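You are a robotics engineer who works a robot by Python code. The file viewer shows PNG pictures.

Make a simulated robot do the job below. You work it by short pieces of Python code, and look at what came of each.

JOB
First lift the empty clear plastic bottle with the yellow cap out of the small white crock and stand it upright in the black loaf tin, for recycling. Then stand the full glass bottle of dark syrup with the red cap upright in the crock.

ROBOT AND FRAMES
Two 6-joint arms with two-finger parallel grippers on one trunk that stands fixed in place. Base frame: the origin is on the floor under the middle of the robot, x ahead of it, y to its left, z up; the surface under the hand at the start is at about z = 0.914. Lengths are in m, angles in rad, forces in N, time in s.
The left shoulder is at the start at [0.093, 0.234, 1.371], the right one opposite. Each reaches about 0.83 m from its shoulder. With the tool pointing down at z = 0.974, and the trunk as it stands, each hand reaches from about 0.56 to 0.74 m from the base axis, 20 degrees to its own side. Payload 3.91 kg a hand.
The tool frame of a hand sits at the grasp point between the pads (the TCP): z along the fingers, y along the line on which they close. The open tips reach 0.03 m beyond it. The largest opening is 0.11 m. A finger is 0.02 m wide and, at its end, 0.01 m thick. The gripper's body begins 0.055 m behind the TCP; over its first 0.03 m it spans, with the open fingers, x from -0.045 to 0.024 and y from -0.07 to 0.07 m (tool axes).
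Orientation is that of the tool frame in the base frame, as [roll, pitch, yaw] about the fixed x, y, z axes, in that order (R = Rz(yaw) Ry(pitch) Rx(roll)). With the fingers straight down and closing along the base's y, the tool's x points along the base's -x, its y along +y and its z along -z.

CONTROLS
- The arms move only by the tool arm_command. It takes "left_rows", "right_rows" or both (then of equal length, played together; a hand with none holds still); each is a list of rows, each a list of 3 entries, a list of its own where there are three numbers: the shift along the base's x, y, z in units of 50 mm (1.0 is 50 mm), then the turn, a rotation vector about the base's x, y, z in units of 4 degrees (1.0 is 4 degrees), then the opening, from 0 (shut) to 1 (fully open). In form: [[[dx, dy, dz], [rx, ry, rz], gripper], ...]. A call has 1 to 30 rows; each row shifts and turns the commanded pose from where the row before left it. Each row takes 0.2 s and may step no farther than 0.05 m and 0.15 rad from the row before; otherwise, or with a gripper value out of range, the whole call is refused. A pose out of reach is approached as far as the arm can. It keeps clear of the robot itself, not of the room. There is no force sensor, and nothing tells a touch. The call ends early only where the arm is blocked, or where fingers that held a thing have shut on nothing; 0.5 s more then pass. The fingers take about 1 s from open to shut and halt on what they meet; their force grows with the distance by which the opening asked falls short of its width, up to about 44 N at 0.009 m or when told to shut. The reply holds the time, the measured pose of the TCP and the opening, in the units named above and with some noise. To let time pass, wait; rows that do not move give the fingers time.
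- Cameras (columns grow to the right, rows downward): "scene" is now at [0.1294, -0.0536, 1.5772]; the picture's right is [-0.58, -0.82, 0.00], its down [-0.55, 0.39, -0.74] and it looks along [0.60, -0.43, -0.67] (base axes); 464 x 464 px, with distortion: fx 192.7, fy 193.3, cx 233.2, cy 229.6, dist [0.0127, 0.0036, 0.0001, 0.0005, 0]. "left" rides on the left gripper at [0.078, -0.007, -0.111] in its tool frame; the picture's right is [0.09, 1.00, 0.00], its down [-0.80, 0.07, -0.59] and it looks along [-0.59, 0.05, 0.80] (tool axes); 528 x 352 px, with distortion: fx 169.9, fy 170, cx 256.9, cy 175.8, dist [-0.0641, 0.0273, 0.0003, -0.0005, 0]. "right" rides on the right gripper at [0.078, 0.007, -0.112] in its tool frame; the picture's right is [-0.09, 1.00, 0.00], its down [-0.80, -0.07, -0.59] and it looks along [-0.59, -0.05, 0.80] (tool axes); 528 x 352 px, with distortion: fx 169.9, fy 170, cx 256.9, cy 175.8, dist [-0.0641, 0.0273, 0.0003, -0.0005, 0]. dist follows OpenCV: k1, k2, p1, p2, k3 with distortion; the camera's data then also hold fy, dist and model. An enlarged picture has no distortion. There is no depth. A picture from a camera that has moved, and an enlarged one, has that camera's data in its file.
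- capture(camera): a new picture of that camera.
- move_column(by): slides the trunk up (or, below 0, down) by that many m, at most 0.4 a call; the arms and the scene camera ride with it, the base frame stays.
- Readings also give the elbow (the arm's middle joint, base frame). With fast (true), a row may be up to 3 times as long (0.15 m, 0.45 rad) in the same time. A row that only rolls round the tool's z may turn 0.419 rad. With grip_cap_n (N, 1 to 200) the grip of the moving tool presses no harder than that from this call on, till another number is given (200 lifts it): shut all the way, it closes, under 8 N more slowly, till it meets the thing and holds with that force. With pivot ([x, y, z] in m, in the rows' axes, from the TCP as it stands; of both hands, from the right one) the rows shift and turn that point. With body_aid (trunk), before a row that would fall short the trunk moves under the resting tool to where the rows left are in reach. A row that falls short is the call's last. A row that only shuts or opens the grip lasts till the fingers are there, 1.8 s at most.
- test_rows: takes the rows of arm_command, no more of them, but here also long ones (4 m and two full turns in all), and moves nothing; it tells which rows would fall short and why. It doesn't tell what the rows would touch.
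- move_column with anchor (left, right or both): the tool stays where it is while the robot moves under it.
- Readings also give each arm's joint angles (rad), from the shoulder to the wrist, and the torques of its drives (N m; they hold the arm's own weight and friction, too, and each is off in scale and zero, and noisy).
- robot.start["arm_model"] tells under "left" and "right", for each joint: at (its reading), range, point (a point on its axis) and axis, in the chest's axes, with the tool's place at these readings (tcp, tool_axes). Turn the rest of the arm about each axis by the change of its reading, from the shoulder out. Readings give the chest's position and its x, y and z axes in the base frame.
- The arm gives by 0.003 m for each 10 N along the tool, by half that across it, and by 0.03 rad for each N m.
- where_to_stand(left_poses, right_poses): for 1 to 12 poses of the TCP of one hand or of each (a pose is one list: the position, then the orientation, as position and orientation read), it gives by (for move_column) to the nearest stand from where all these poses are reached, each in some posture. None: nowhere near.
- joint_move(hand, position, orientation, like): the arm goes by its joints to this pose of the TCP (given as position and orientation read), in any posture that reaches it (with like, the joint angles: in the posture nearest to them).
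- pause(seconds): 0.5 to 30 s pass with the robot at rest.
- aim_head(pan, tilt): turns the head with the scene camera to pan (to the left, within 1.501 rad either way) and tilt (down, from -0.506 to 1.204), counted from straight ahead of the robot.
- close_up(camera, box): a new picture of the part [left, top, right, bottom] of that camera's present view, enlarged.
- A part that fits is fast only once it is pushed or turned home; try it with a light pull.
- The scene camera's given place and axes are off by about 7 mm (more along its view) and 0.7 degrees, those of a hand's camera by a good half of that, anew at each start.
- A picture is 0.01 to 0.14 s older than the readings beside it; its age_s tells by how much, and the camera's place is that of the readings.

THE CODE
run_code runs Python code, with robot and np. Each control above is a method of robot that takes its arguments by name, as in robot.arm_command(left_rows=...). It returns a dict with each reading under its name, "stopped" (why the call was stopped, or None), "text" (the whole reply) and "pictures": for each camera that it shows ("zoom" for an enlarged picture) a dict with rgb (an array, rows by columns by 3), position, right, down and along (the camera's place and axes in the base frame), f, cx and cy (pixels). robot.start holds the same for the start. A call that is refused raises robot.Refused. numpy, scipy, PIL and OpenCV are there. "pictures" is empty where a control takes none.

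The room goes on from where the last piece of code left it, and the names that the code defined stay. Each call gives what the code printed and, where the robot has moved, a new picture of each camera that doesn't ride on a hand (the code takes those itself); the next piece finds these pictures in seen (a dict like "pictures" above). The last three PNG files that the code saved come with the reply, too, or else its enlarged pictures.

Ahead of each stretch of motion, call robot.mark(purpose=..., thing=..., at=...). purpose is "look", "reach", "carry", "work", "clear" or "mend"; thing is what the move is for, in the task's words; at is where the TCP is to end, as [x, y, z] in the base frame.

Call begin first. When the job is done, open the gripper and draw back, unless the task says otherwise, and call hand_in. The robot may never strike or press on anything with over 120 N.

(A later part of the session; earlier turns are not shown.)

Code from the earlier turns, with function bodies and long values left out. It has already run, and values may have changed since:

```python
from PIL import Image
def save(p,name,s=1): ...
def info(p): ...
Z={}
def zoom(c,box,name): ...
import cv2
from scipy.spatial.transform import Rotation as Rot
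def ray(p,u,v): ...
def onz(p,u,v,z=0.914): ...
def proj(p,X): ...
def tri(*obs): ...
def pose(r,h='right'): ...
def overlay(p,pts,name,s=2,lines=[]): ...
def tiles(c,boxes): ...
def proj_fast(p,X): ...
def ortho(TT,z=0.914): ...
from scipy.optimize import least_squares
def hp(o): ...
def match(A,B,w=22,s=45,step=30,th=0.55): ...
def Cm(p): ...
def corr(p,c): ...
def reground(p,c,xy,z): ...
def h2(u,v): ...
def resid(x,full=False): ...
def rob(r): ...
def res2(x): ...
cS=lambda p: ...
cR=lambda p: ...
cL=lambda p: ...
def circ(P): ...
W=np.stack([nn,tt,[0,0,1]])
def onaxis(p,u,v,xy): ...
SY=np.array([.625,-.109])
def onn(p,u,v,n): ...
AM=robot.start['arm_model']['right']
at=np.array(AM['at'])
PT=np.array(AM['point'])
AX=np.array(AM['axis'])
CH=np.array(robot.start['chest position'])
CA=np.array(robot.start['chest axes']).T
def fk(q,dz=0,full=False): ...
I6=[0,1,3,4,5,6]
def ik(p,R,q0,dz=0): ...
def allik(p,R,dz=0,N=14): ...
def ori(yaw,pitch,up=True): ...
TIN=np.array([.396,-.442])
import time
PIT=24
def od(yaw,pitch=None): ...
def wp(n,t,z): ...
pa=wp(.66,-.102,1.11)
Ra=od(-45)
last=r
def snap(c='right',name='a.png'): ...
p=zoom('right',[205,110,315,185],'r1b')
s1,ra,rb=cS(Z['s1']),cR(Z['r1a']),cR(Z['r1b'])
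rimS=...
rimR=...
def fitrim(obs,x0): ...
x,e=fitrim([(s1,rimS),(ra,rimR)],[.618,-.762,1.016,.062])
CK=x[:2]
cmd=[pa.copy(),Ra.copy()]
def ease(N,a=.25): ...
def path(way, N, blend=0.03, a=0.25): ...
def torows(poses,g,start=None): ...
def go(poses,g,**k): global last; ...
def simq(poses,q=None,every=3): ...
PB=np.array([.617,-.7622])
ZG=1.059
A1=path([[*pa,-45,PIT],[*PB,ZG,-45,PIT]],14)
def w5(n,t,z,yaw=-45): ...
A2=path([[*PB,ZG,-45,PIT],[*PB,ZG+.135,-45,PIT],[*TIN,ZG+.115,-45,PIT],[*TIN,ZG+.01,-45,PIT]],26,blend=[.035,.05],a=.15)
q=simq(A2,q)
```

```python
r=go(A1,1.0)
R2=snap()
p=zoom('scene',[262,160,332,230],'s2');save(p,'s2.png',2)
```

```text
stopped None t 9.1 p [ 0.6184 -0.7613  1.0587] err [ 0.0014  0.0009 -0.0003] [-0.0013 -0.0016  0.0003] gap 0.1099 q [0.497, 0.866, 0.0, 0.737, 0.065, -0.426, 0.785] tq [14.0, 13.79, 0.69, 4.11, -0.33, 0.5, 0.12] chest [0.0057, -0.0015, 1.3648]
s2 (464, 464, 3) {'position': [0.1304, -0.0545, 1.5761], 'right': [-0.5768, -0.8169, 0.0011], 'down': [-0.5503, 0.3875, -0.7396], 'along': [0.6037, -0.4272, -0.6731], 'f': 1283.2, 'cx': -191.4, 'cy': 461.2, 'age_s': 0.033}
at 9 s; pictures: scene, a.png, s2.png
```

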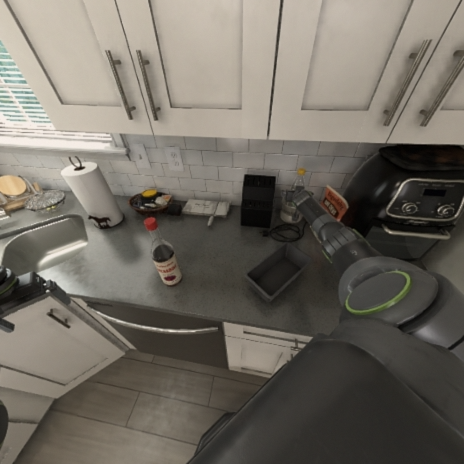

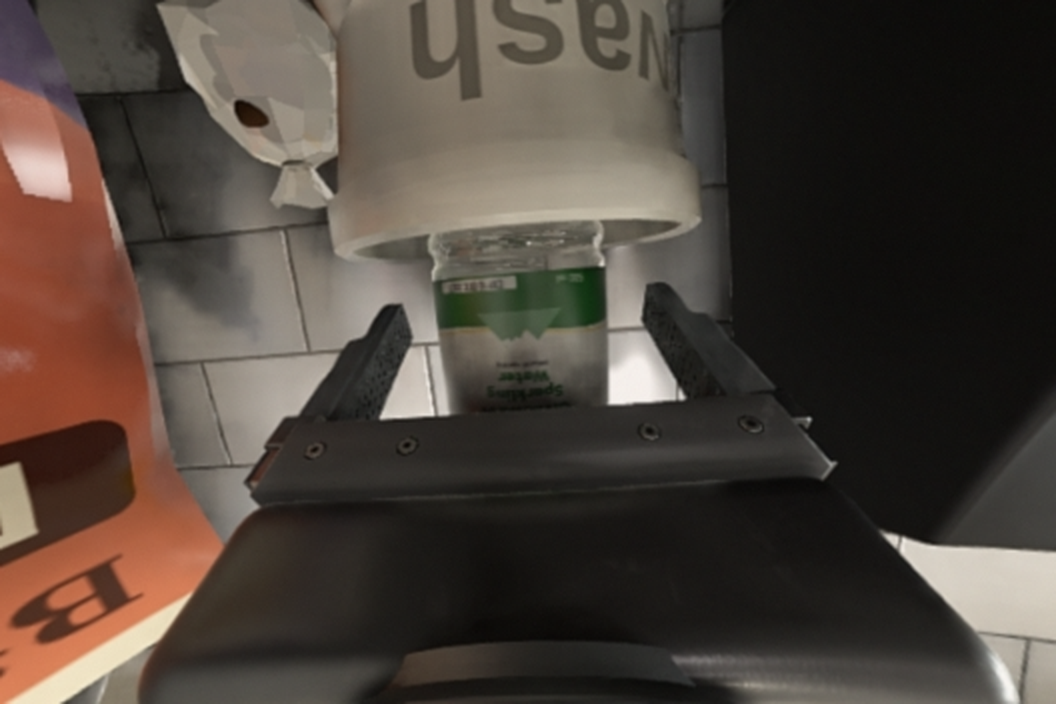

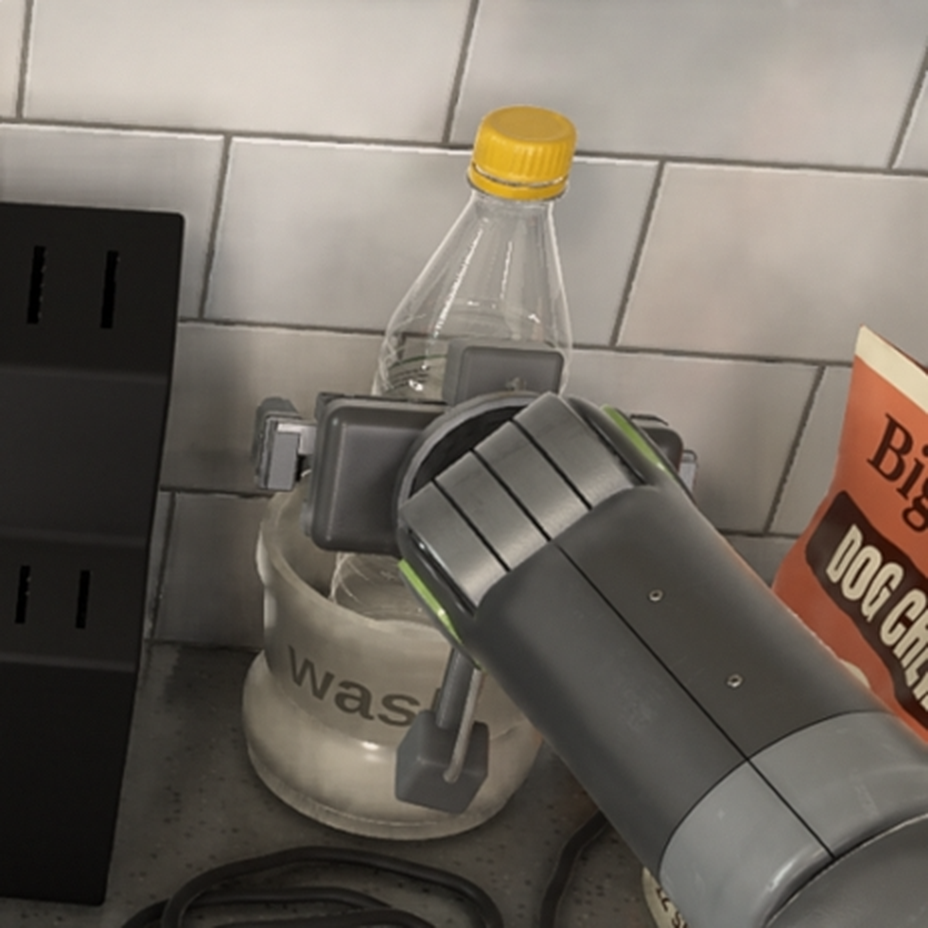

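```python
r2=last
pz=zoom('right',[155,60,365,200],'r2');save(pz,'r2.png',2)
r=go([tuple(cmd)],0.0,grip_cap_n=10)
R3=snap()
p=zoom('scene',[262,160,332,230],'s3');save(p,'s3.png',2)
```

```text
r2 (354, 528, 3) {'position': [0.529, -0.6629, 1.0322], 'right': [0.7305, 0.6783, 0.0793], 'down': [-0.2018, 0.1036, 0.9739], 'along': [0.6524, -0.7274, 0.2126], 'f': 411.7, 'cx': 255.7, 'cy': 292.7, 'age_s': 0.033}
stopped None t 12.6 p [ 0.6181 -0.7617  1.0587] err [ 0.0011  0.0005 -0.0003] [ 0.0017 -0.0032  0.0027] gap 0.0636 q [0.494, 0.867, 0.0, 0.742, 0.072, -0.422, 0.782] tq [13.81, 12.92, 0.68, 3.93, -0.28, 0.56, 0.13] chest [0.0058, -0.0014, 1.3648]
s3 (464, 464, 3) {'position': [0.1305, -0.0544, 1.5761], 'right': [-0.5768, -0.8169, 0.0013], 'down': [-0.5504, 0.3875, -0.7396], 'along': [0.6037, -0.4273, -0.6731], 'f': 1283.2, 'cx': -191.4, 'cy': 461.2, 'age_s': 0.033}
at 13 s; pictures: scene, r2.png, a.png, s3.png
```

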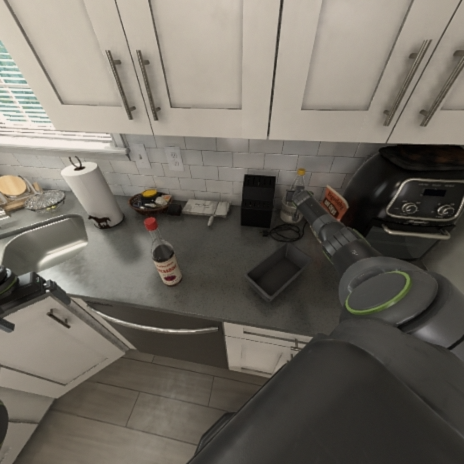

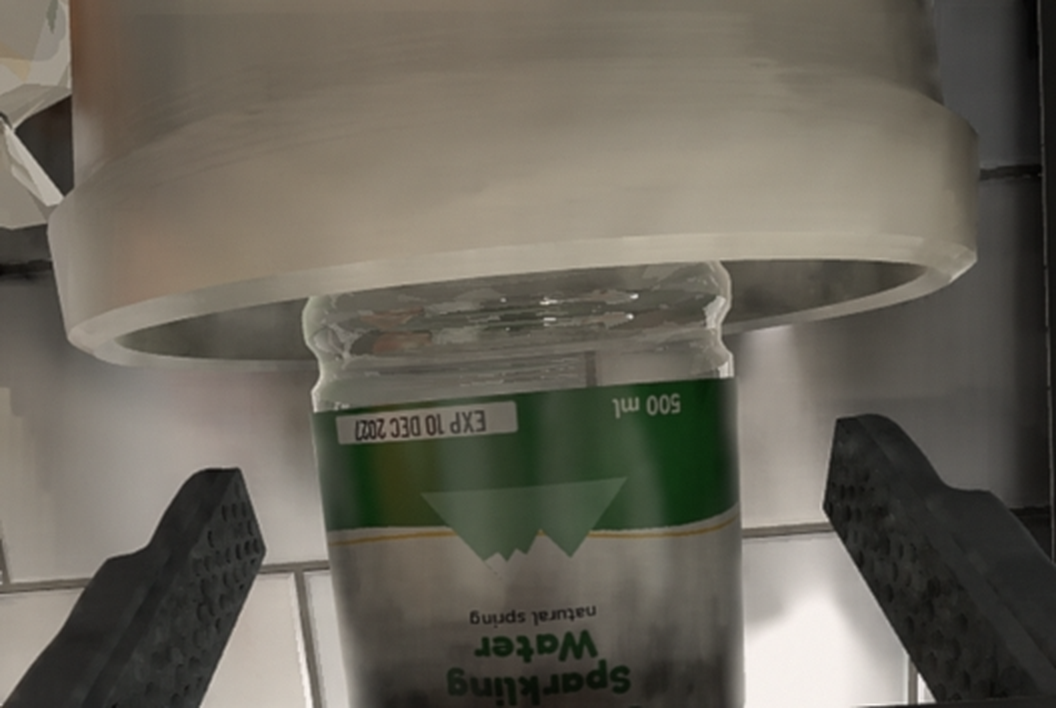

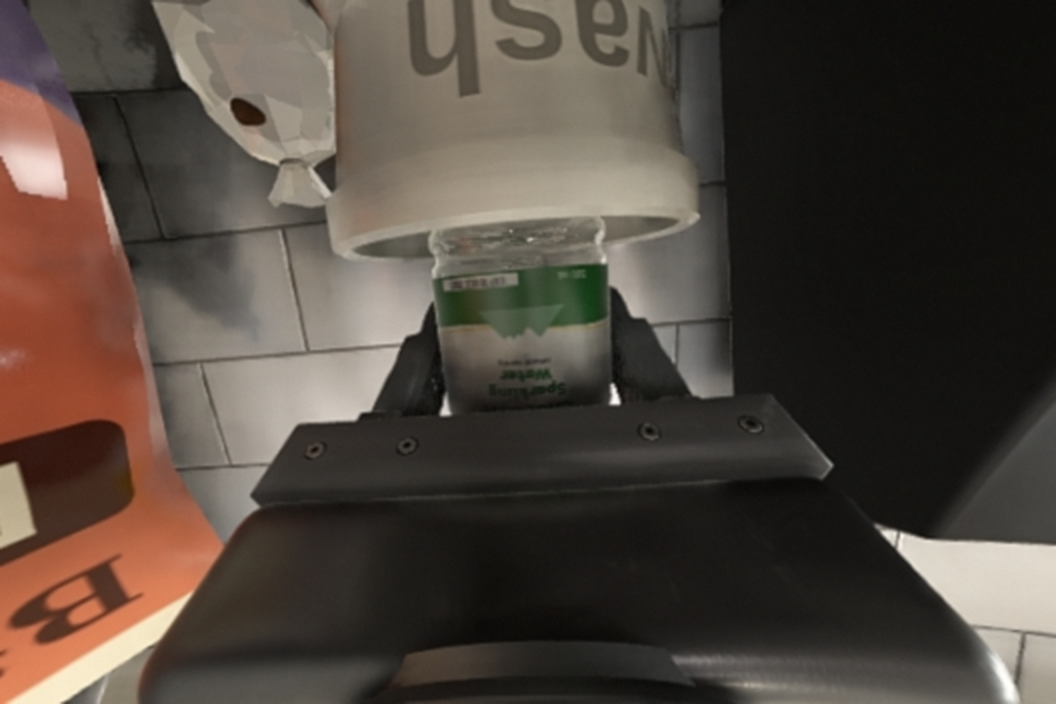

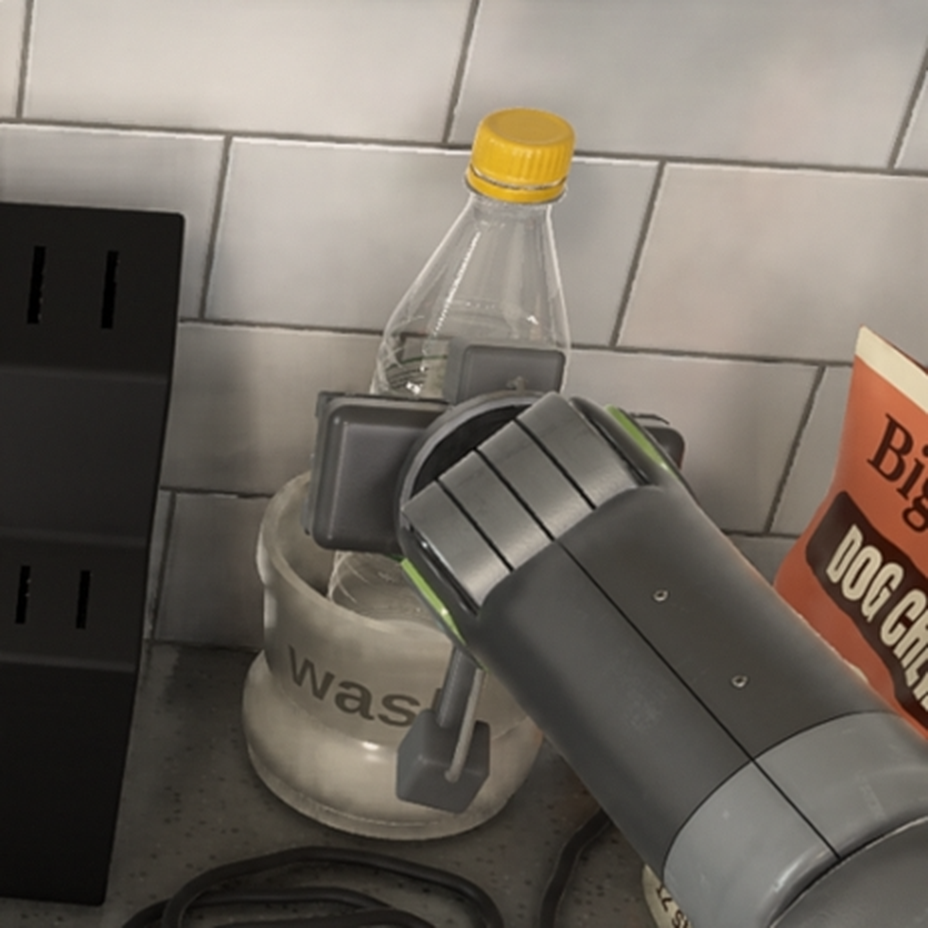

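```python
TP=np.array([.3923,-.393])
qg=np.array(last['right_joint angles'])
for yaw in(-45,-60,-75,-90):
    d=np.array([np.cos(np.radians(yaw)),np.sin(np.radians(yaw))])
    print('yaw',yaw)
    q=np.array([-.27,.3,0,2.29,-.5,-1.28,.96])
    for nme,xy,z in[('above',TP,ZG+.1),('down',TP,ZG-.005),('back',TP-.085*d,ZG),('backup',TP-.07*d,ZG+.09),('up',TP,ZG+.16)]:
        q,e=ik(np.r_[xy,z],od(yaw),q);print('  ',nme,q.round(2),round(e,3),fk(q,0,True)[2][3].round(2))
    ps=[(np.r_[PB,ZG+.135],od(-45)),(np.r_[TP,ZG+.1],od(yaw)),(np.r_[TP,ZG-.005],od(yaw)),(np.r_[TP-.085*d,ZG+.02],od(yaw)),(np.r_[.53,-.15,ZG+.01],od(20)),(np.r_[SY,ZG],od(20))]
    print(robot.test_rows(right_rows=torows(ps,0))['text'])
```

```text
yaw -45
   above [-0.06  0.25  0.    2.51 -0.57 -1.59  0.62] 0.009 [ 0.08 -0.32  1.02]
   down [-0.28  0.12  0.    2.29 -0.67 -1.16  0.79] 0.0 [-0.   -0.27  1.03]
   back [-0.51 -0.33  0.    2.42 -0.79 -0.85  0.54] 0.0 [-0.05 -0.11  1.06]
   backup [-0.29 -0.35  0.    2.51 -0.9  -1.05  0.4 ] 0.034 [ 0.01 -0.11  1.04]
   up [ 0.19  0.3   0.    2.51 -0.62 -1.86  0.51] 0.036 [ 0.17 -0.34  1.04]
right hand would fall short: row 2, 4, 5, 6 (row 2: joint 3 at its end (1 is at the shoulder); short by 0.022 m and 0.0 rad; another posture of the arm reaches the last pose; with body_aid the robot looks for a place from which the rows are in reach)
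yaw -60
   above [ 0.04  0.08  0.    2.46 -0.87 -1.68  0.59] 0.0 [ 0.12 -0.26  1.02]
   down [-0.17 -0.01  0.    2.21 -0.93 -1.32  0.88] 0.0 [ 0.04 -0.23  1.02]
   back [-0.33 -0.4   0.    2.31 -1.11 -1.03  0.75] 0.015 [ 0.   -0.1   1.05]
   backup [-0.1  -0.4   0.    2.51 -1.1  -1.3   0.42] 0.008 [ 0.07 -0.1   1.04]
   up [ 0.25  0.16  0.    2.51 -0.91 -1.91  0.42] 0.009 [ 0.19 -0.28  1.03]
right hand would fall short: row 4, 5, 6 (row 4: the arm would meet the robot's body; short by 0.054 m and 0.0 rad; another posture of the arm reaches the last pose; with body_aid the robot looks for a place from which the rows are in reach)
yaw -75
   above [ 0.15  0.    0.    2.33 -1.13 -1.77  0.66] 0.0 [ 0.15 -0.23  1.02]
   down [-0.05 -0.06  0.    2.11 -1.12 -1.52  1.01] 0.0 [ 0.08 -0.21  1.01]
   back [-0.11 -0.4   0.    2.12 -1.39 -1.34  0.98] 0.016 [ 0.07 -0.1   1.04]
   backup [ 0.07 -0.4   0.    2.33 -1.4  -1.47  0.64] 0.008 [ 0.12 -0.1   1.04]
   up [ 0.32  0.08  0.    2.41 -1.17 -1.95  0.45] 0.0 [ 0.21 -0.25  1.04]
right hand would fall short: row 4, 5, 6 (row 4: the arm would meet the robot's body; short by 0.06 m and 0.0 rad; another posture of the arm reaches the last pose; with body_aid the robot looks for a place from which the rows are in reach)
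yaw -90
   above [ 0.25  0.02  0.    2.19 -1.31 -1.94  0.77] 0.0 [ 0.19 -0.24  1.03]
   down [ 0.07 -0.04  0.    1.98 -1.24 -1.76  1.13] 0.0 [ 0.13 -0.22  1.02]
   back [ 0.06 -0.37  0.    1.94 -1.54 -1.63  1.15] 0.0 [ 0.12 -0.11  1.04]
   backup [ 0.22 -0.33  0.    2.13 -1.58 -1.73  0.83] 0.0 [ 0.17 -0.12  1.04]
   up [ 0.39  0.05  0.    2.26 -1.39 -2.01  0.56] 0.005 [ 0.23 -0.24  1.05]
right hand would fall short: row 4, 5, 6 (row 4: the arm would meet the robot's body; short by 0.046 m and 0.0 rad; another posture of the arm reaches the last pose; with body_aid the robot looks for a place from which the rows are in reach)
at 13 s; pictures: scene
```

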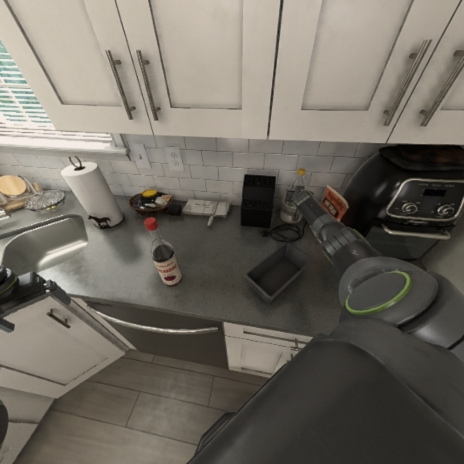

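```python
import re
for j1,j4 in[(-.45,2.35),(-.25,2.3),(-.05,2.2),(.15,2.1),(.25,1.75),(.4,2.1),(.6,2.1)]:
    qa=np.array([j1,.25,0,j4,-.5,-1.2,.6])
    qs=[qg+(qa-qg)*s for s in np.linspace(.15,1,7)]
    j2s=np.arange(.05,-.4,-.02)
    for j2 in j2s: b=qa.copy();b[1]=j2;qs.append(b)
    t=robot.test_rows(right_rows=torows([fk(q) for q in qs],0))['text']
    m=re.search(r'row (\d+)',t); print(j1,j4,qs[int(m.group(1))-1][1].round(2) if m else None,t[t.find('('):][:60])
```

```text
-0.45 2.35 -0.17 (row 19: the arm would meet the robot's body; short by 0.004
-0.25 2.3 -0.21 (row 21: the arm would meet the robot's body; short by 0.007
-0.05 2.2 -0.21 (row 21: the arm would meet the robot's body; short by 0.005
0.15 2.1 -0.21 (row 21: the arm would meet the robot's body; short by 0.008
0.25 1.75 -0.19 (row 20: the arm would meet the robot's body; short by 0.003
0.4 2.1 -0.21 (row 21: the arm would meet the robot's body; short by 0.007
0.6 2.1 -0.27 (row 24: the arm would meet the robot's body; short by 0.004
at 13 s; pictures: scene
```

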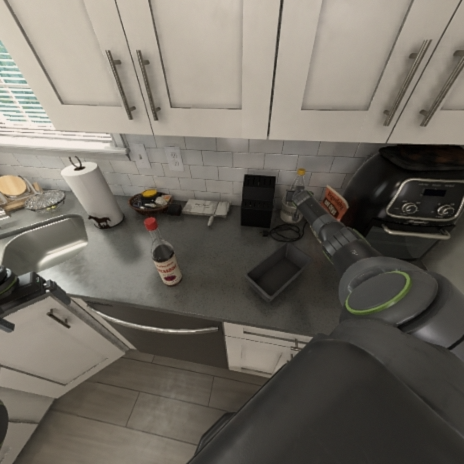

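```python
AXn=AX/np.maximum(np.linalg.norm(AX,axis=1,keepdims=True),1e-9)
def fkv(Q,dz=0):
    N=len(Q);R=np.tile(np.eye(3),(N,1,1));t=np.zeros((N,3));pts=[];axs=[]
    for k,i in enumerate(I6):
        pts.append(R@PT[i]+t);axs.append(R@AXn[i])
        Ri=Rot.from_rotvec(np.outer(Q[:,k]-at[i],AXn[i])).as_matrix()
        t=t+np.einsum('nij,nj->ni',R,PT[i]-Ri@PT[i]);R=R@Ri
    c=CH+[.003,-.002,dz]
    return (R@np.array(AM['tcp'])+t)@CA.T+c,CA@R@np.array(AM['tool_axes']).T,np.stack(pts,1)@CA.T+c,np.stack(axs,1)@CA.T
def handsph(g):
    return np.array([[0,s*(g/2+.007),z,.011] for s in(-1,1) for z in(.021,0,-.02,-.045)]+[[0,y,z,.026] for y in(-.05,-.025,0,.025,.05) for z in(-.079,-.1)]+[[-.028,0,-.074,.02],[0,0,-.125,.036],[0,0,-.15,.036],[0,0,-.19,.045],[.085,.007,-.122,.025],[.055,.005,-.135,.018]])
def sph(Q,g,dz=0,load=None):
    p,R,J,_=fkv(Q,dz);H=handsph(g)
    C=[np.einsum('nij,kj->nki',R,H[:,:3])+p[:,None]];r=[H[:,3]]
    u=np.linspace(0,.85,7);C.append(J[:,3,None]+(J[:,4]-J[:,3])[:,None]*u[None,:,None]);r.append(.05-.01*u)
    C.append(np.stack([J[:,2],(J[:,2]+J[:,3])/2],1));r.append([.06,.055])
    if load is not None:
        C.append(p[:,None]+np.c_[np.zeros((len(load),2)),load[:,0]][None]);r.append(load[:,1])
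    return np.concatenate(C,1),np.concatenate(r),p,R
def sdbox(P,lo,hi):
    d=np.maximum(np.array(lo)-P,P-np.array(hi));return np.linalg.norm(np.maximum(d,0),axis=-1)+np.minimum(d.max(-1),0)
def sdrev(P,xy,hs,rs):
    h=P[...,2]-.914;a=np.linalg.norm(P[...,:2]-xy,axis=-1)-np.interp(h,hs,rs);b=h-hs[-1]
    return np.hypot(np.maximum(a,0),np.maximum(b,0))+np.minimum(np.maximum(a,b),0)
TA=np.array([[.996,.085,0],[-.085,.996,0],[0,0,1]])
def obst(C,tp,syr):
    w=C@W.T
    o=dict(cab=sdbox(w,[.727,-2,1.379],[2,.8,3]),h1=sdbox(w,[.685,.38,1.41],[.75,.52,1.7]),h2=sdbox(w,[.685,-.4,1.41],[.75,-.25,1.7]),counter=sdbox(w,[.394,-2,0],[2,2,.914]),
      block=sdbox(w,[.865,.004,.9],[1.04,.15,1.135]),bag=sdbox(w,[.8,-.3,.9],[.95,-.2,1.136]),fry=sdbox(w,[.7,-.8,.9],[1.04,-.3,1.33]),
      tin=sdbox((C-np.r_[.394,-.441,0])@TA.T,[-.064,-.125,.9],[.064,.125,.984]),pb=sdrev(C,tp,[0,.185,.24,.268],[.033,.033,.016,.016]))
    if syr:o['syr']=sdrev(C,SY,[0,.17,.224,.3],[.036,.036,.016,.016])
    return o
LO=np.array([-1.1,-.12,.3,-2.7,-1.93,-2.9]);HI=np.array([2.9,1.45,2.46,2.7,-.35,2.9])
from scipy.interpolate import CubicSpline
def plan(Qinit,tp,g,syr,load=None,dz=0,want=.04,N=40,level=False,ramp=.012):
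    K=len(Qinit);B=CubicSpline(np.linspace(0,1,K),np.eye(K),bc_type='natural')(np.linspace(0,1,N))
    def traj(x): return B@np.vstack([Qinit[0],x.reshape(-1,6),Qinit[-1]])
    u=np.linspace(0,1,N);wt=np.minimum(want,ramp+np.minimum(u,1-u)*.08)[:,None] if not level else want
    def f(x):
        Q=traj(x);C,r,p,R=sph(Q,g,dz,load);o=obst(C,tp,syr)
        if load is not None:o['counter'][:,-len(load):]=1
        d=np.min(list(o.values()),0)-r
        e=[np.maximum(wt-d,0).ravel()*15,np.maximum(LO-Q,0).ravel()*10,np.maximum(Q-HI,0).ravel()*10,np.diff(Q,axis=0).ravel()*.7,np.diff(p,axis=0).ravel()*4,np.diff(p,2,axis=0).ravel()*6]
        if level:e.append(((R[:,2,:]-od(0)[2])*10).ravel())
        return np.concatenate(e)
    s=least_squares(f,np.array(Qinit[1:-1]).ravel(),max_nfev=60);Q=traj(s.x)
    C,r,p,R=sph(Q,g,dz,load);o=obst(C,tp,syr)
    return Q,s.cost,{k:round(float((v-r).min()),3) for k,v in o.items()}
def show(Q,dz=0,ev=4):
    p,R,J,_=fkv(Q,dz)
    for i in list(range(0,len(Q)-1,ev))+[len(Q)-1]: print('  ',p[i].round(3),'yaw %.0f pit %.0f roll %.0f'%tuple(np.degrees([np.arctan2(R[i,1,2],R[i,0,2]),-np.arcsin(R[i,2,2]),np.arcsin(R[i,2,1])])),Q[i].round(2))
def q6(x,y,z,yaw,pit=None,dz=0): return ik(np.array([x-.003,y+.002,z]),od(yaw,pit),[0,.3,0,2,-.3,-1.2,.5],dz)[0][I6]
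RES={}
for ty in(-.40,-.44):
  tp=np.array([.3876+(-.3384-ty)*.085,ty])
  for yaw in(-50,-70):
    t0=time.time();d=np.array([np.cos(np.radians(yaw)),np.sin(np.radians(yaw))])
    Qi=np.array([q6(*tp,ZG-.005,yaw),q6(*(tp-.04*d),ZG+.04,yaw,15),q6(*(tp-.07*d),ZG+.09,yaw,10),q6(.48,-.3,1.14,-35,10),q6(.51,-.2,1.11,5,20),q6(.545,-.146,1.08,25),q6(*SY,ZG,25)])
    Q,c,cl=plan(Qi,tp,.11,True);RES[ty,yaw]=Q;print(ty,yaw,round(c,3),cl,round(time.time()-t0));show(Q)
```

```text
-0.4 -50 0.108 {'cab': 0.18, 'h1': 0.332, 'h2': 0.29, 'counter': 0.087, 'block': 0.258, 'bag': 0.24, 'fry': 0.247, 'tin': 0.034, 'pb': 0.007, 'syr': 0.012} 2
   [ 0.393 -0.4    1.054] yaw -50 pit 24 roll -0 [-0.25  0.09  2.27 -0.74 -1.22  0.83]
   [ 0.397 -0.405  1.132] yaw -48 pit 11 roll -13 [-0.22  0.12  2.39 -0.84 -1.17  0.55]
   [ 0.411 -0.395  1.186] yaw -45 pit 3 roll -22 [-0.15  0.13  2.46 -0.85 -1.12  0.3 ]
   [ 0.442 -0.37   1.206] yaw -38 pit 2 roll -26 [-0.06  0.1   2.45 -0.75 -1.08  0.1 ]
   [ 0.47  -0.332  1.198] yaw -29 pit 6 roll -24 [-0.02  0.03  2.43 -0.57 -1.06 -0.02]
   [ 0.493 -0.288  1.175] yaw -18 pit 12 roll -18 [ 0.   -0.03  2.39 -0.36 -1.06 -0.1 ]
   [ 0.518 -0.245  1.149] yaw -7 pit 16 roll -13 [ 0.03 -0.07  2.31 -0.18 -1.05 -0.18]
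   [ 0.536 -0.201  1.121] yaw 4 pit 20 roll -8 [ 0.06 -0.1   2.21  0.01 -1.06 -0.26]
   [ 0.553 -0.156  1.096] yaw 15 pit 23 roll -2 [ 0.09 -0.12  2.09  0.2  -1.05 -0.34]
   [ 0.589 -0.125  1.074] yaw 22 pit 24 roll 0 [ 0.18 -0.11  1.91  0.3  -0.99 -0.4 ]
   [ 0.625 -0.109  1.059] yaw 25 pit 24 roll -0 [ 0.27 -0.09  1.74  0.35 -0.93 -0.44]
-0.4 -70 0.117 {'cab': 0.178, 'h1': 0.327, 'h2': 0.286, 'counter': 0.087, 'block': 0.25, 'bag': 0.253, 'fry': 0.252, 'tin': 0.047, 'pb': 0.007, 'syr': 0.012} 2
   [ 0.393 -0.4    1.054] yaw -70 pit 24 roll -0 [-0.1  -0.03  2.15 -1.05 -1.45  0.97]
   [ 0.393 -0.404  1.124] yaw -63 pit 16 roll -5 [-0.09 -0.    2.33 -1.04 -1.39  0.68]
   [ 0.402 -0.401  1.18 ] yaw -56 pit 9 roll -13 [-0.06  0.05  2.43 -0.98 -1.31  0.42]
   [ 0.431 -0.386  1.208] yaw -46 pit 5 roll -21 [-0.02  0.1   2.46 -0.84 -1.24  0.2 ]
   [ 0.464 -0.351  1.204] yaw -34 pit 8 roll -23 [ 0.02  0.07  2.44 -0.64 -1.18  0.04]
   [ 0.494 -0.302  1.183] yaw -22 pit 13 roll -19 [ 0.05 -0.    2.4  -0.43 -1.15 -0.06]
   [ 0.518 -0.256  1.155] yaw -11 pit 18 roll -14 [ 0.06 -0.05  2.32 -0.23 -1.13 -0.15]
   [ 0.535 -0.208  1.124] yaw 2 pit 22 roll -9 [ 0.07 -0.09  2.23 -0.03 -1.11 -0.24]
   [ 0.552 -0.159  1.097] yaw 15 pit 24 roll -3 [ 0.1  -0.12  2.1   0.17 -1.09 -0.33]
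   [ 0.589 -0.125  1.075] yaw 22 pit 24 roll -0 [ 0.19 -0.11  1.91  0.29 -1.01 -0.4 ]
   [ 0.625 -0.109  1.059] yaw 25 pit 24 roll -0 [ 0.27 -0.09  1.74  0.35 -0.93 -0.44]
-0.44 -50 0.114 {'cab': 0.166, 'h1': 0.335, 'h2': 0.267, 'counter': 0.085, 'block': 0.233, 'bag': 0.2, 'fry': 0.211, 'tin': 0.019, 'pb': 0.007, 'syr': 0.012} 2
   [ 0.396 -0.44   1.054] yaw -50 pit 24 roll -0 [-0.25  0.31  2.24 -0.61 -1.28  0.96]
   [ 0.401 -0.444  1.138] yaw -46 pit 11 roll -15 [-0.23  0.41  2.38 -0.68 -1.27  0.68]
   [ 0.416 -0.428  1.189] yaw -40 pit 5 roll -25 [-0.18  0.45  2.46 -0.65 -1.24  0.43]
   [ 0.45  -0.395  1.201] yaw -31 pit 5 roll -28 [-0.09  0.42  2.45 -0.51 -1.18  0.24]
   [ 0.478 -0.353  1.188] yaw -22 pit 10 roll -25 [-0.03  0.31  2.42 -0.34 -1.14  0.1 ]
   [ 0.499 -0.306  1.164] yaw -13 pit 15 roll -18 [ 0.    0.19  2.37 -0.18 -1.11  0.  ]
   [ 0.521 -0.259  1.14 ] yaw -3 pit 19 roll -12 [ 0.04  0.09  2.29 -0.03 -1.09 -0.1 ]
   [ 0.537 -0.209  1.114] yaw 7 pit 22 roll -5 [ 0.07 -0.    2.2   0.12 -1.08 -0.2 ]
   [ 0.554 -0.159  1.091] yaw 18 pit 24 roll 0 [ 0.1  -0.08  2.08  0.25 -1.07 -0.3 ]
   [ 0.59  -0.125  1.072] yaw 23 pit 24 roll 1 [ 0.19 -0.1   1.9   0.32 -1.   -0.39]
   [ 0.625 -0.109  1.059] yaw 25 pit 24 roll -0 [ 0.27 -0.09  1.74  0.35 -0.93 -0.44]
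-0.44 -70 0.122 {'cab': 0.171, 'h1': 0.335, 'h2': 0.266, 'counter': 0.087, 'block': 0.219, 'bag': 0.219, 'fry': 0.217, 'tin': 0.021, 'pb': 0.007, 'syr': 0.012} 2
   [ 0.396 -0.44   1.054] yaw -70 pit 24 roll -0 [-0.09  0.16  2.13 -0.89 -1.53  1.04]
   [ 0.394 -0.441  1.13 ] yaw -63 pit 14 roll -8 [-0.1   0.21  2.32 -0.91 -1.47  0.74]
   [ 0.403 -0.43   1.186] yaw -54 pit 7 roll -17 [-0.08  0.26  2.43 -0.87 -1.38  0.47]
   [ 0.432 -0.406  1.208] yaw -44 pit 5 roll -24 [-0.04  0.27  2.46 -0.73 -1.29  0.26]
   [ 0.464 -0.365  1.198] yaw -32 pit 9 roll -24 [ 0.    0.21  2.44 -0.54 -1.22  0.11]
   [ 0.493 -0.314  1.174] yaw -20 pit 14 roll -19 [ 0.03  0.11  2.39 -0.34 -1.18  0.  ]
   [ 0.517 -0.266  1.148] yaw -9 pit 19 roll -13 [ 0.06  0.03  2.32 -0.17 -1.14 -0.1 ]
   [ 0.534 -0.213  1.119] yaw 3 pit 23 roll -7 [ 0.07 -0.04  2.22  0.02 -1.12 -0.2 ]
   [ 0.552 -0.161  1.094] yaw 15 pit 25 roll -1 [ 0.1  -0.1   2.1   0.19 -1.09 -0.3 ]
   [ 0.589 -0.125  1.073] yaw 23 pit 24 roll 1 [ 0.19 -0.11  1.91  0.3  -1.01 -0.39]
   [ 0.625 -0.109  1.059] yaw 25 pit 24 roll -0 [ 0.27 -0.09  1.74  0.35 -0.93 -0.44]
at 13 s; pictures: none, as the robot has not moved
```

```python
GH=ZG-.914
LOAD=np.array([[h-GH,r] for h,r in[(.025,.044),(.06,.038),(.1,.038),(.15,.038),(.2,.025),(.24,.017),(.287,.02)]])
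for ty in(-.395,-.43):
  tp=np.array([.3876+(-.3384-ty)*.085,ty])
  for nme,ws in dict(over=[w5(.53,.3,1.25,25),w5(.6,.15,1.32,15),w5(.66,.0,1.31,-10),w5(.68,-.07,1.22,-30),w5(.77,-.1,1.195,-42)],beyond=[w5(.56,.33,1.17,25),w5(.7,.22,1.2,5),w5(.8,.1,1.2,-25),w5(.8,0,1.2,-35),w5(.82,-.08,1.2,-42)]).items():
    Qi=np.array([q6(*SY,ZG+.05,25)]+[q6(*w) for w in ws]+[q6(*w5(.88,-.102,1.195))])
    Q,c,cl=plan(Qi,tp,.072,False,LOAD,level=True,want=.05);RES[ty,nme]=Q;print(ty,nme,round(c,3),cl);show(Q)
  Q=np.array([q6(*CK,z,-45) for z in(1.2,1.15,1.1,1.065)]);C,r_,p,R=sph(Q,.072);print('lowering pb clearance',(obst(C,tp,False)['pb']-r_).min(1))
```

```text
-0.395 over 0.578 {'cab': 0.022, 'h1': 0.183, 'h2': 0.131, 'counter': 0.031, 'block': 0.048, 'bag': 0.042, 'fry': 0.086, 'tin': 0.037, 'pb': 0.043}
   [ 0.625 -0.109  1.109] yaw 25 pit 24 roll -0 [ 0.34 -0.08  1.84  0.31 -1.07 -0.35]
   [ 0.587 -0.188  1.155] yaw 16 pit 24 roll -0 [ 0.29  0.11  2.1   0.28 -1.23 -0.09]
   [ 0.547 -0.254  1.195] yaw 7 pit 24 roll -0 [ 0.27  0.33  2.3   0.26 -1.37  0.2 ]
   [ 0.522 -0.322  1.232] yaw -5 pit 24 roll 0 [ 0.28  0.62  2.39  0.26 -1.49  0.53]
   [ 0.507 -0.398  1.275] yaw -20 pit 24 roll -0 [ 0.31  0.96  2.4   0.32 -1.61  0.87]
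   [ 0.461 -0.474  1.284] yaw -38 pit 24 roll 0 [ 0.18  1.27  2.41  0.33 -1.71  1.27]
   [ 0.392 -0.521  1.235] yaw -53 pit 24 roll -0 [-0.17  1.44  2.46  0.22 -1.74  1.65]
   [ 0.406 -0.573  1.189] yaw -55 pit 24 roll 0 [-0.27  1.38  2.25  0.11 -1.53  1.65]
   [ 0.492 -0.638  1.163] yaw -49 pit 24 roll 0 [-0.04  1.18  1.85  0.1  -1.18  1.31]
   [ 0.541 -0.673  1.17 ] yaw -45 pit 24 roll -0 [ 0.11  1.13  1.62  0.17 -1.    1.1 ]
   [ 0.55  -0.694  1.195] yaw -45 pit 24 roll -0 [ 0.16  1.18  1.55  0.26 -0.97  1.05]
-0.395 beyond 0.645 {'cab': 0.022, 'h1': 0.174, 'h2': 0.132, 'counter': 0.031, 'block': 0.043, 'bag': 0.048, 'fry': 0.086, 'tin': 0.043, 'pb': 0.04}
   [ 0.625 -0.109  1.109] yaw 25 pit 24 roll -0 [ 0.34 -0.08  1.84  0.31 -1.07 -0.35]
   [ 0.538 -0.208  1.137] yaw 21 pit 24 roll 0 [ 0.14  0.22  2.21  0.45 -1.18 -0.11]
   [ 0.506 -0.243  1.196] yaw 23 pit 24 roll -0 [ 0.17  0.56  2.37  0.63 -1.22  0.16]
   [ 0.544 -0.277  1.271] yaw 25 pit 24 roll 0 [ 0.38  0.86  2.24  0.9  -1.17  0.29]
   [ 0.585 -0.312  1.264] yaw 32 pit 24 roll -0 [ 0.41  0.92  1.98  1.2  -1.03 -0.05]
   [ 0.597 -0.391  1.183] yaw 26 pit 24 roll 0 [ 0.23  0.95  1.79  1.27 -0.79 -0.26]
   [ 0.563 -0.499  1.166] yaw 4 pit 24 roll -0 [ 0.    1.15  1.81  0.89 -0.54  0.29]
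   [ 0.538 -0.56   1.164] yaw -15 pit 24 roll 0 [-0.09  1.23  1.85  0.42 -0.64  0.91]
   [ 0.518 -0.629  1.153] yaw -40 pit 24 roll 0 [-0.03  1.14  1.79  0.13 -0.99  1.19]
   [ 0.527 -0.67   1.166] yaw -48 pit 24 roll -0 [ 0.08  1.13  1.66  0.13 -1.07  1.16]
   [ 0.55  -0.694  1.195] yaw -45 pit 24 roll -0 [ 0.16  1.18  1.55  0.26 -0.97  1.05]
lowering pb clearance [0.1341 0.1202 0.1051 0.0924]
-0.43 over 1.325 {'cab': 0.022, 'h1': 0.174, 'h2': 0.088, 'counter': 0.031, 'block': 0.062, 'bag': 0.036, 'fry': 0.079, 'tin': 0.038, 'pb': 0.027}
   [ 0.625 -0.109  1.109] yaw 25 pit 24 roll -0 [ 0.34 -0.08  1.84  0.31 -1.07 -0.35]
   [ 0.606 -0.179  1.14 ] yaw 20 pit 24 roll 0 [ 0.31  0.12  1.99  0.37 -1.16 -0.17]
   [ 0.581 -0.225  1.178] yaw 14 pit 24 roll -0 [ 0.31  0.27  2.15  0.35 -1.27  0.04]
   [ 0.557 -0.278  1.217] yaw 3 pit 24 roll 0 [ 0.33  0.44  2.28  0.28 -1.41  0.31]
   [ 0.528 -0.377  1.264] yaw -16 pit 24 roll -0 [ 0.34  0.82  2.35  0.28 -1.57  0.73]
   [ 0.462 -0.486  1.284] yaw -42 pit 24 roll 0 [ 0.2   1.24  2.38  0.3  -1.76  1.25]
   [ 0.372 -0.557  1.238] yaw -68 pit 24 roll -0 [-0.13  1.44  2.38  0.25 -1.91  1.72]
   [ 0.358 -0.594  1.191] yaw -70 pit 24 roll -0 [-0.32  1.44  2.27  0.17 -1.75  1.83]
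   [ 0.434 -0.62   1.171] yaw -54 pit 25 roll 0 [-0.23  1.33  2.05  0.11 -1.34  1.57]
   [ 0.507 -0.66   1.181] yaw -47 pit 23 roll -1 [-0.02  1.24  1.77  0.17 -1.07  1.26]
   [ 0.55  -0.694  1.195] yaw -45 pit 24 roll -0 [ 0.16  1.18  1.55  0.26 -0.97  1.05]
-0.43 beyond 0.872 {'cab': 0.022, 'h1': 0.183, 'h2': 0.132, 'counter': 0.03, 'block': 0.042, 'bag': 0.046, 'fry': 0.086, 'tin': 0.042, 'pb': 0.036}
   [ 0.625 -0.109  1.109] yaw 25 pit 24 roll -0 [ 0.34 -0.08  1.84  0.31 -1.07 -0.35]
   [ 0.549 -0.184  1.118] yaw 28 pit 24 roll 0 [ 0.16  0.19  2.11  0.57 -1.14 -0.27]
   [ 0.515 -0.225  1.176] yaw 32 pit 24 roll -0 [ 0.17  0.53  2.27  0.8  -1.15 -0.04]
   [ 0.537 -0.266  1.26 ] yaw 31 pit 24 roll 0 [ 0.34  0.87  2.22  1.02 -1.1   0.16]
   [ 0.577 -0.315  1.26 ] yaw 37 pit 24 roll -0 [ 0.38  0.97  1.95  1.34 -0.99 -0.18]
   [ 0.595 -0.416  1.186] yaw 27 pit 24 roll 0 [ 0.22  1.01  1.72  1.44 -0.76 -0.4 ]
   [ 0.559 -0.527  1.169] yaw 4 pit 24 roll -1 [-0.03  1.22  1.75  1.03 -0.46  0.2 ]
   [ 0.534 -0.572  1.161] yaw -12 pit 24 roll 0 [-0.13  1.28  1.8   0.48 -0.54  0.88]
   [ 0.52  -0.636  1.146] yaw -38 pit 24 roll -0 [-0.04  1.15  1.75  0.15 -0.92  1.17]
   [ 0.529 -0.673  1.162] yaw -47 pit 24 roll -0 [ 0.08  1.13  1.64  0.14 -1.03  1.16]
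   [ 0.55  -0.694  1.195] yaw -45 pit 24 roll -0 [ 0.16  1.18  1.55  0.26 -0.97  1.05]
lowering pb clearance [0.1105 0.0951 0.0818 0.0701]
at 13 s; pictures: none, as the robot has not moved
```

```python
TP=np.array([.3928,-.40])
robot.mark(purpose='carry',thing='empty clear plastic bottle with the yellow cap',at=[float(TP[0]),float(TP[1]),1.054])
B1=path([[*PB,ZG,-45,PIT],[*PB,ZG+.135,-45,PIT],w5(.87,-.092,ZG+.128,-48)],13,blend=.035,a=.25)
r=go(B1,0.0)
R4=snap()
u,v=proj(cS(robot.capture(camera='scene')['pictures']['scene']),cmd[0]-[0,0,.04])[0]
p=zoom('scene',[int(u-45),int(v-45),int(u+45),int(v+45)],'s4');save(p,'s4.png',2)
```

```text
stopped stopped in row 10 (right hand): the held thing left the tool; the commanded pose is now the measured one t 15.4 p [ 0.5849 -0.723   1.1909] err [ 0.0348 -0.0428  0.0039] [ 0.0014 -0.0002  0.0275] gap 0.044 q [0.33, 1.093, 0.0, 1.333, 0.236, -0.906, 0.894] tq [11.73, 14.67, 0.56, 3.01, -0.56, 0.53, 0.09] chest [0.0053, -0.0015, 1.3648]
s4 (464, 464, 3) {'position': [0.1302, -0.0545, 1.5761], 'right': [-0.5768, -0.8169, 0.0011], 'down': [-0.5502, 0.3875, -0.7396], 'along': [0.6038, -0.4272, -0.673], 'f': 999.1, 'cx': -107.4, 'cy': 446.5, 'age_s': 0.027}
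at 16 s; pictures: scene, a.png, s4.png
```

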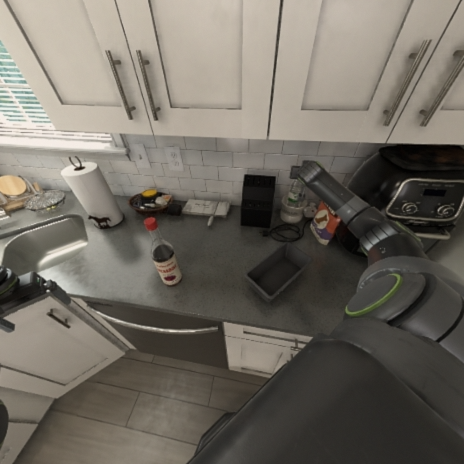

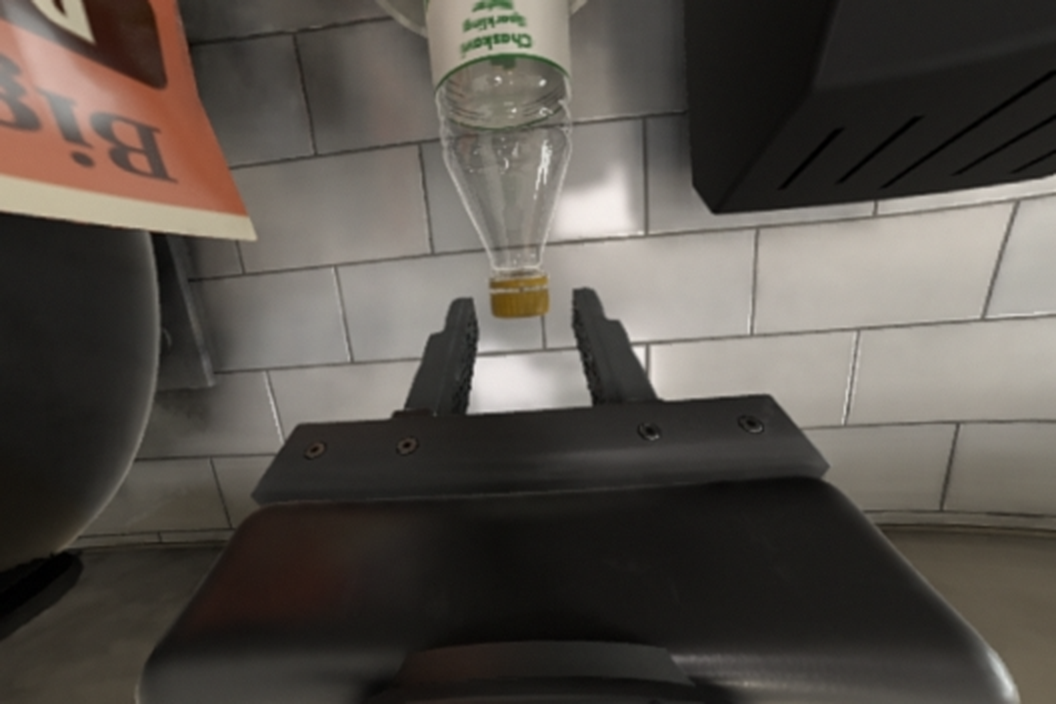

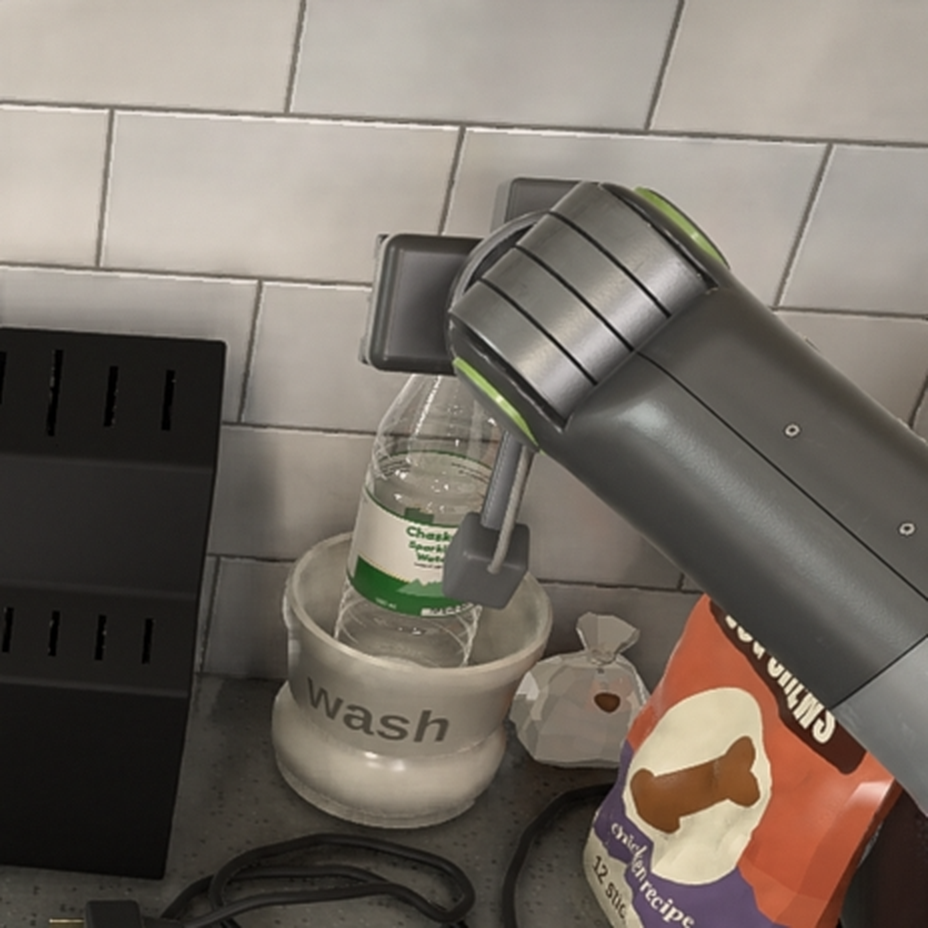

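```python
print(last['text'])
p=zoom('scene',[262,160,332,230],'s5');save(p,'s5.png',2)
p=zoom('right',[140,0,380,170],'r5');save(p,'r5.png',2)
A=np.array(Z['s1']['rgb']).astype(float);B=np.array(Z['s5']['rgb']).astype(float)
Image.fromarray(np.dstack([A.mean(2),B.mean(2),B.mean(2)]).astype(np.uint8)).resize((928,928),Image.LANCZOS).save('d.png')
for i,(p,R) in enumerate(B1): print(i+1,W@p)
```

```text
t: 15.4
left_position: [0.6405, 0.234, 1.0695]
left_orientation: [3.141, -0.002, -3.141]
left_finger_gap: 0.1101
left_joint angles: [0.845, 0.197, 0.0, 1.19, 0.237, -2.012, 0.143]
left_joint torques: [18.14, 2.71, -0.26, 5.09, 0.33, 0.03, -0.23]
left_elbow: [0.3679, 0.2689, 1.1561]
right_position: [0.5849, -0.723, 1.1909]
right_orientation: [3.139, 1.151, 2.329]
right_finger_gap: 0.044
right_joint angles: [0.33, 1.093, 0.0, 1.333, 0.236, -0.906, 0.894]
right_joint torques: [11.73, 14.67, 0.56, 3.01, -0.56, 0.53, 0.09]
right_elbow: [0.1796, -0.5415, 1.2244]
right joints allow a turn about the tool's z of: [2.094, -3.84]
trunk travel left (down, up): [-0.859, 0.081]
chest position: [0.0053, -0.0015, 1.3648]
chest axes: [[1.0, 0.0, -0.0042], [0.0, 1.0, 0.0018], [0.0042, -0.0018, 1.0]]
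head pan, tilt: [-0.614, 0.733]
stopped in row 10 (right hand): the held thing left the tool; the commanded pose is now the measured one
s5 (464, 464, 3) {'position': [0.1304, -0.0546, 1.576], 'right': [-0.5768, -0.8169, 0.0011], 'down': [-0.5503, 0.3875, -0.7396], 'along': [0.6037, -0.4272, -0.6731], 'f': 1283.2, 'cx': -191.4, 'cy': 461.2, 'age_s': 0.046}
r5 (354, 528, 3) {'position': [0.4994, -0.6235, 1.1646], 'right': [0.7437, 0.6633, 0.0834], 'down': [-0.2017, 0.1036, 0.974], 'along': [0.6373, -0.7411, 0.2109], 'f': 340.0, 'cx': 257.1, 'cy': 365.7, 'age_s': 0.046}
1 [ 0.9752 -0.1027  1.0641]
2 [ 0.9752 -0.1027  1.0782]
3 [ 0.9752 -0.1027  1.0981]
4 [ 0.9752 -0.1027  1.1194]
5 [ 0.9752 -0.1027  1.1407]
6 [ 0.9751 -0.1027  1.1619]
7 [ 0.969 -0.102  1.182]
8 [ 0.9508 -0.1002  1.1914]
9 [ 0.9297 -0.0981  1.191 ]
10 [ 0.9087 -0.0959  1.1896]
11 [ 0.889  -0.0939  1.1883]
12 [ 0.875  -0.0925  1.1873]
13 [ 0.87  -0.092  1.187]
at 18 s; pictures: s5.png, r5.png, d.png
```

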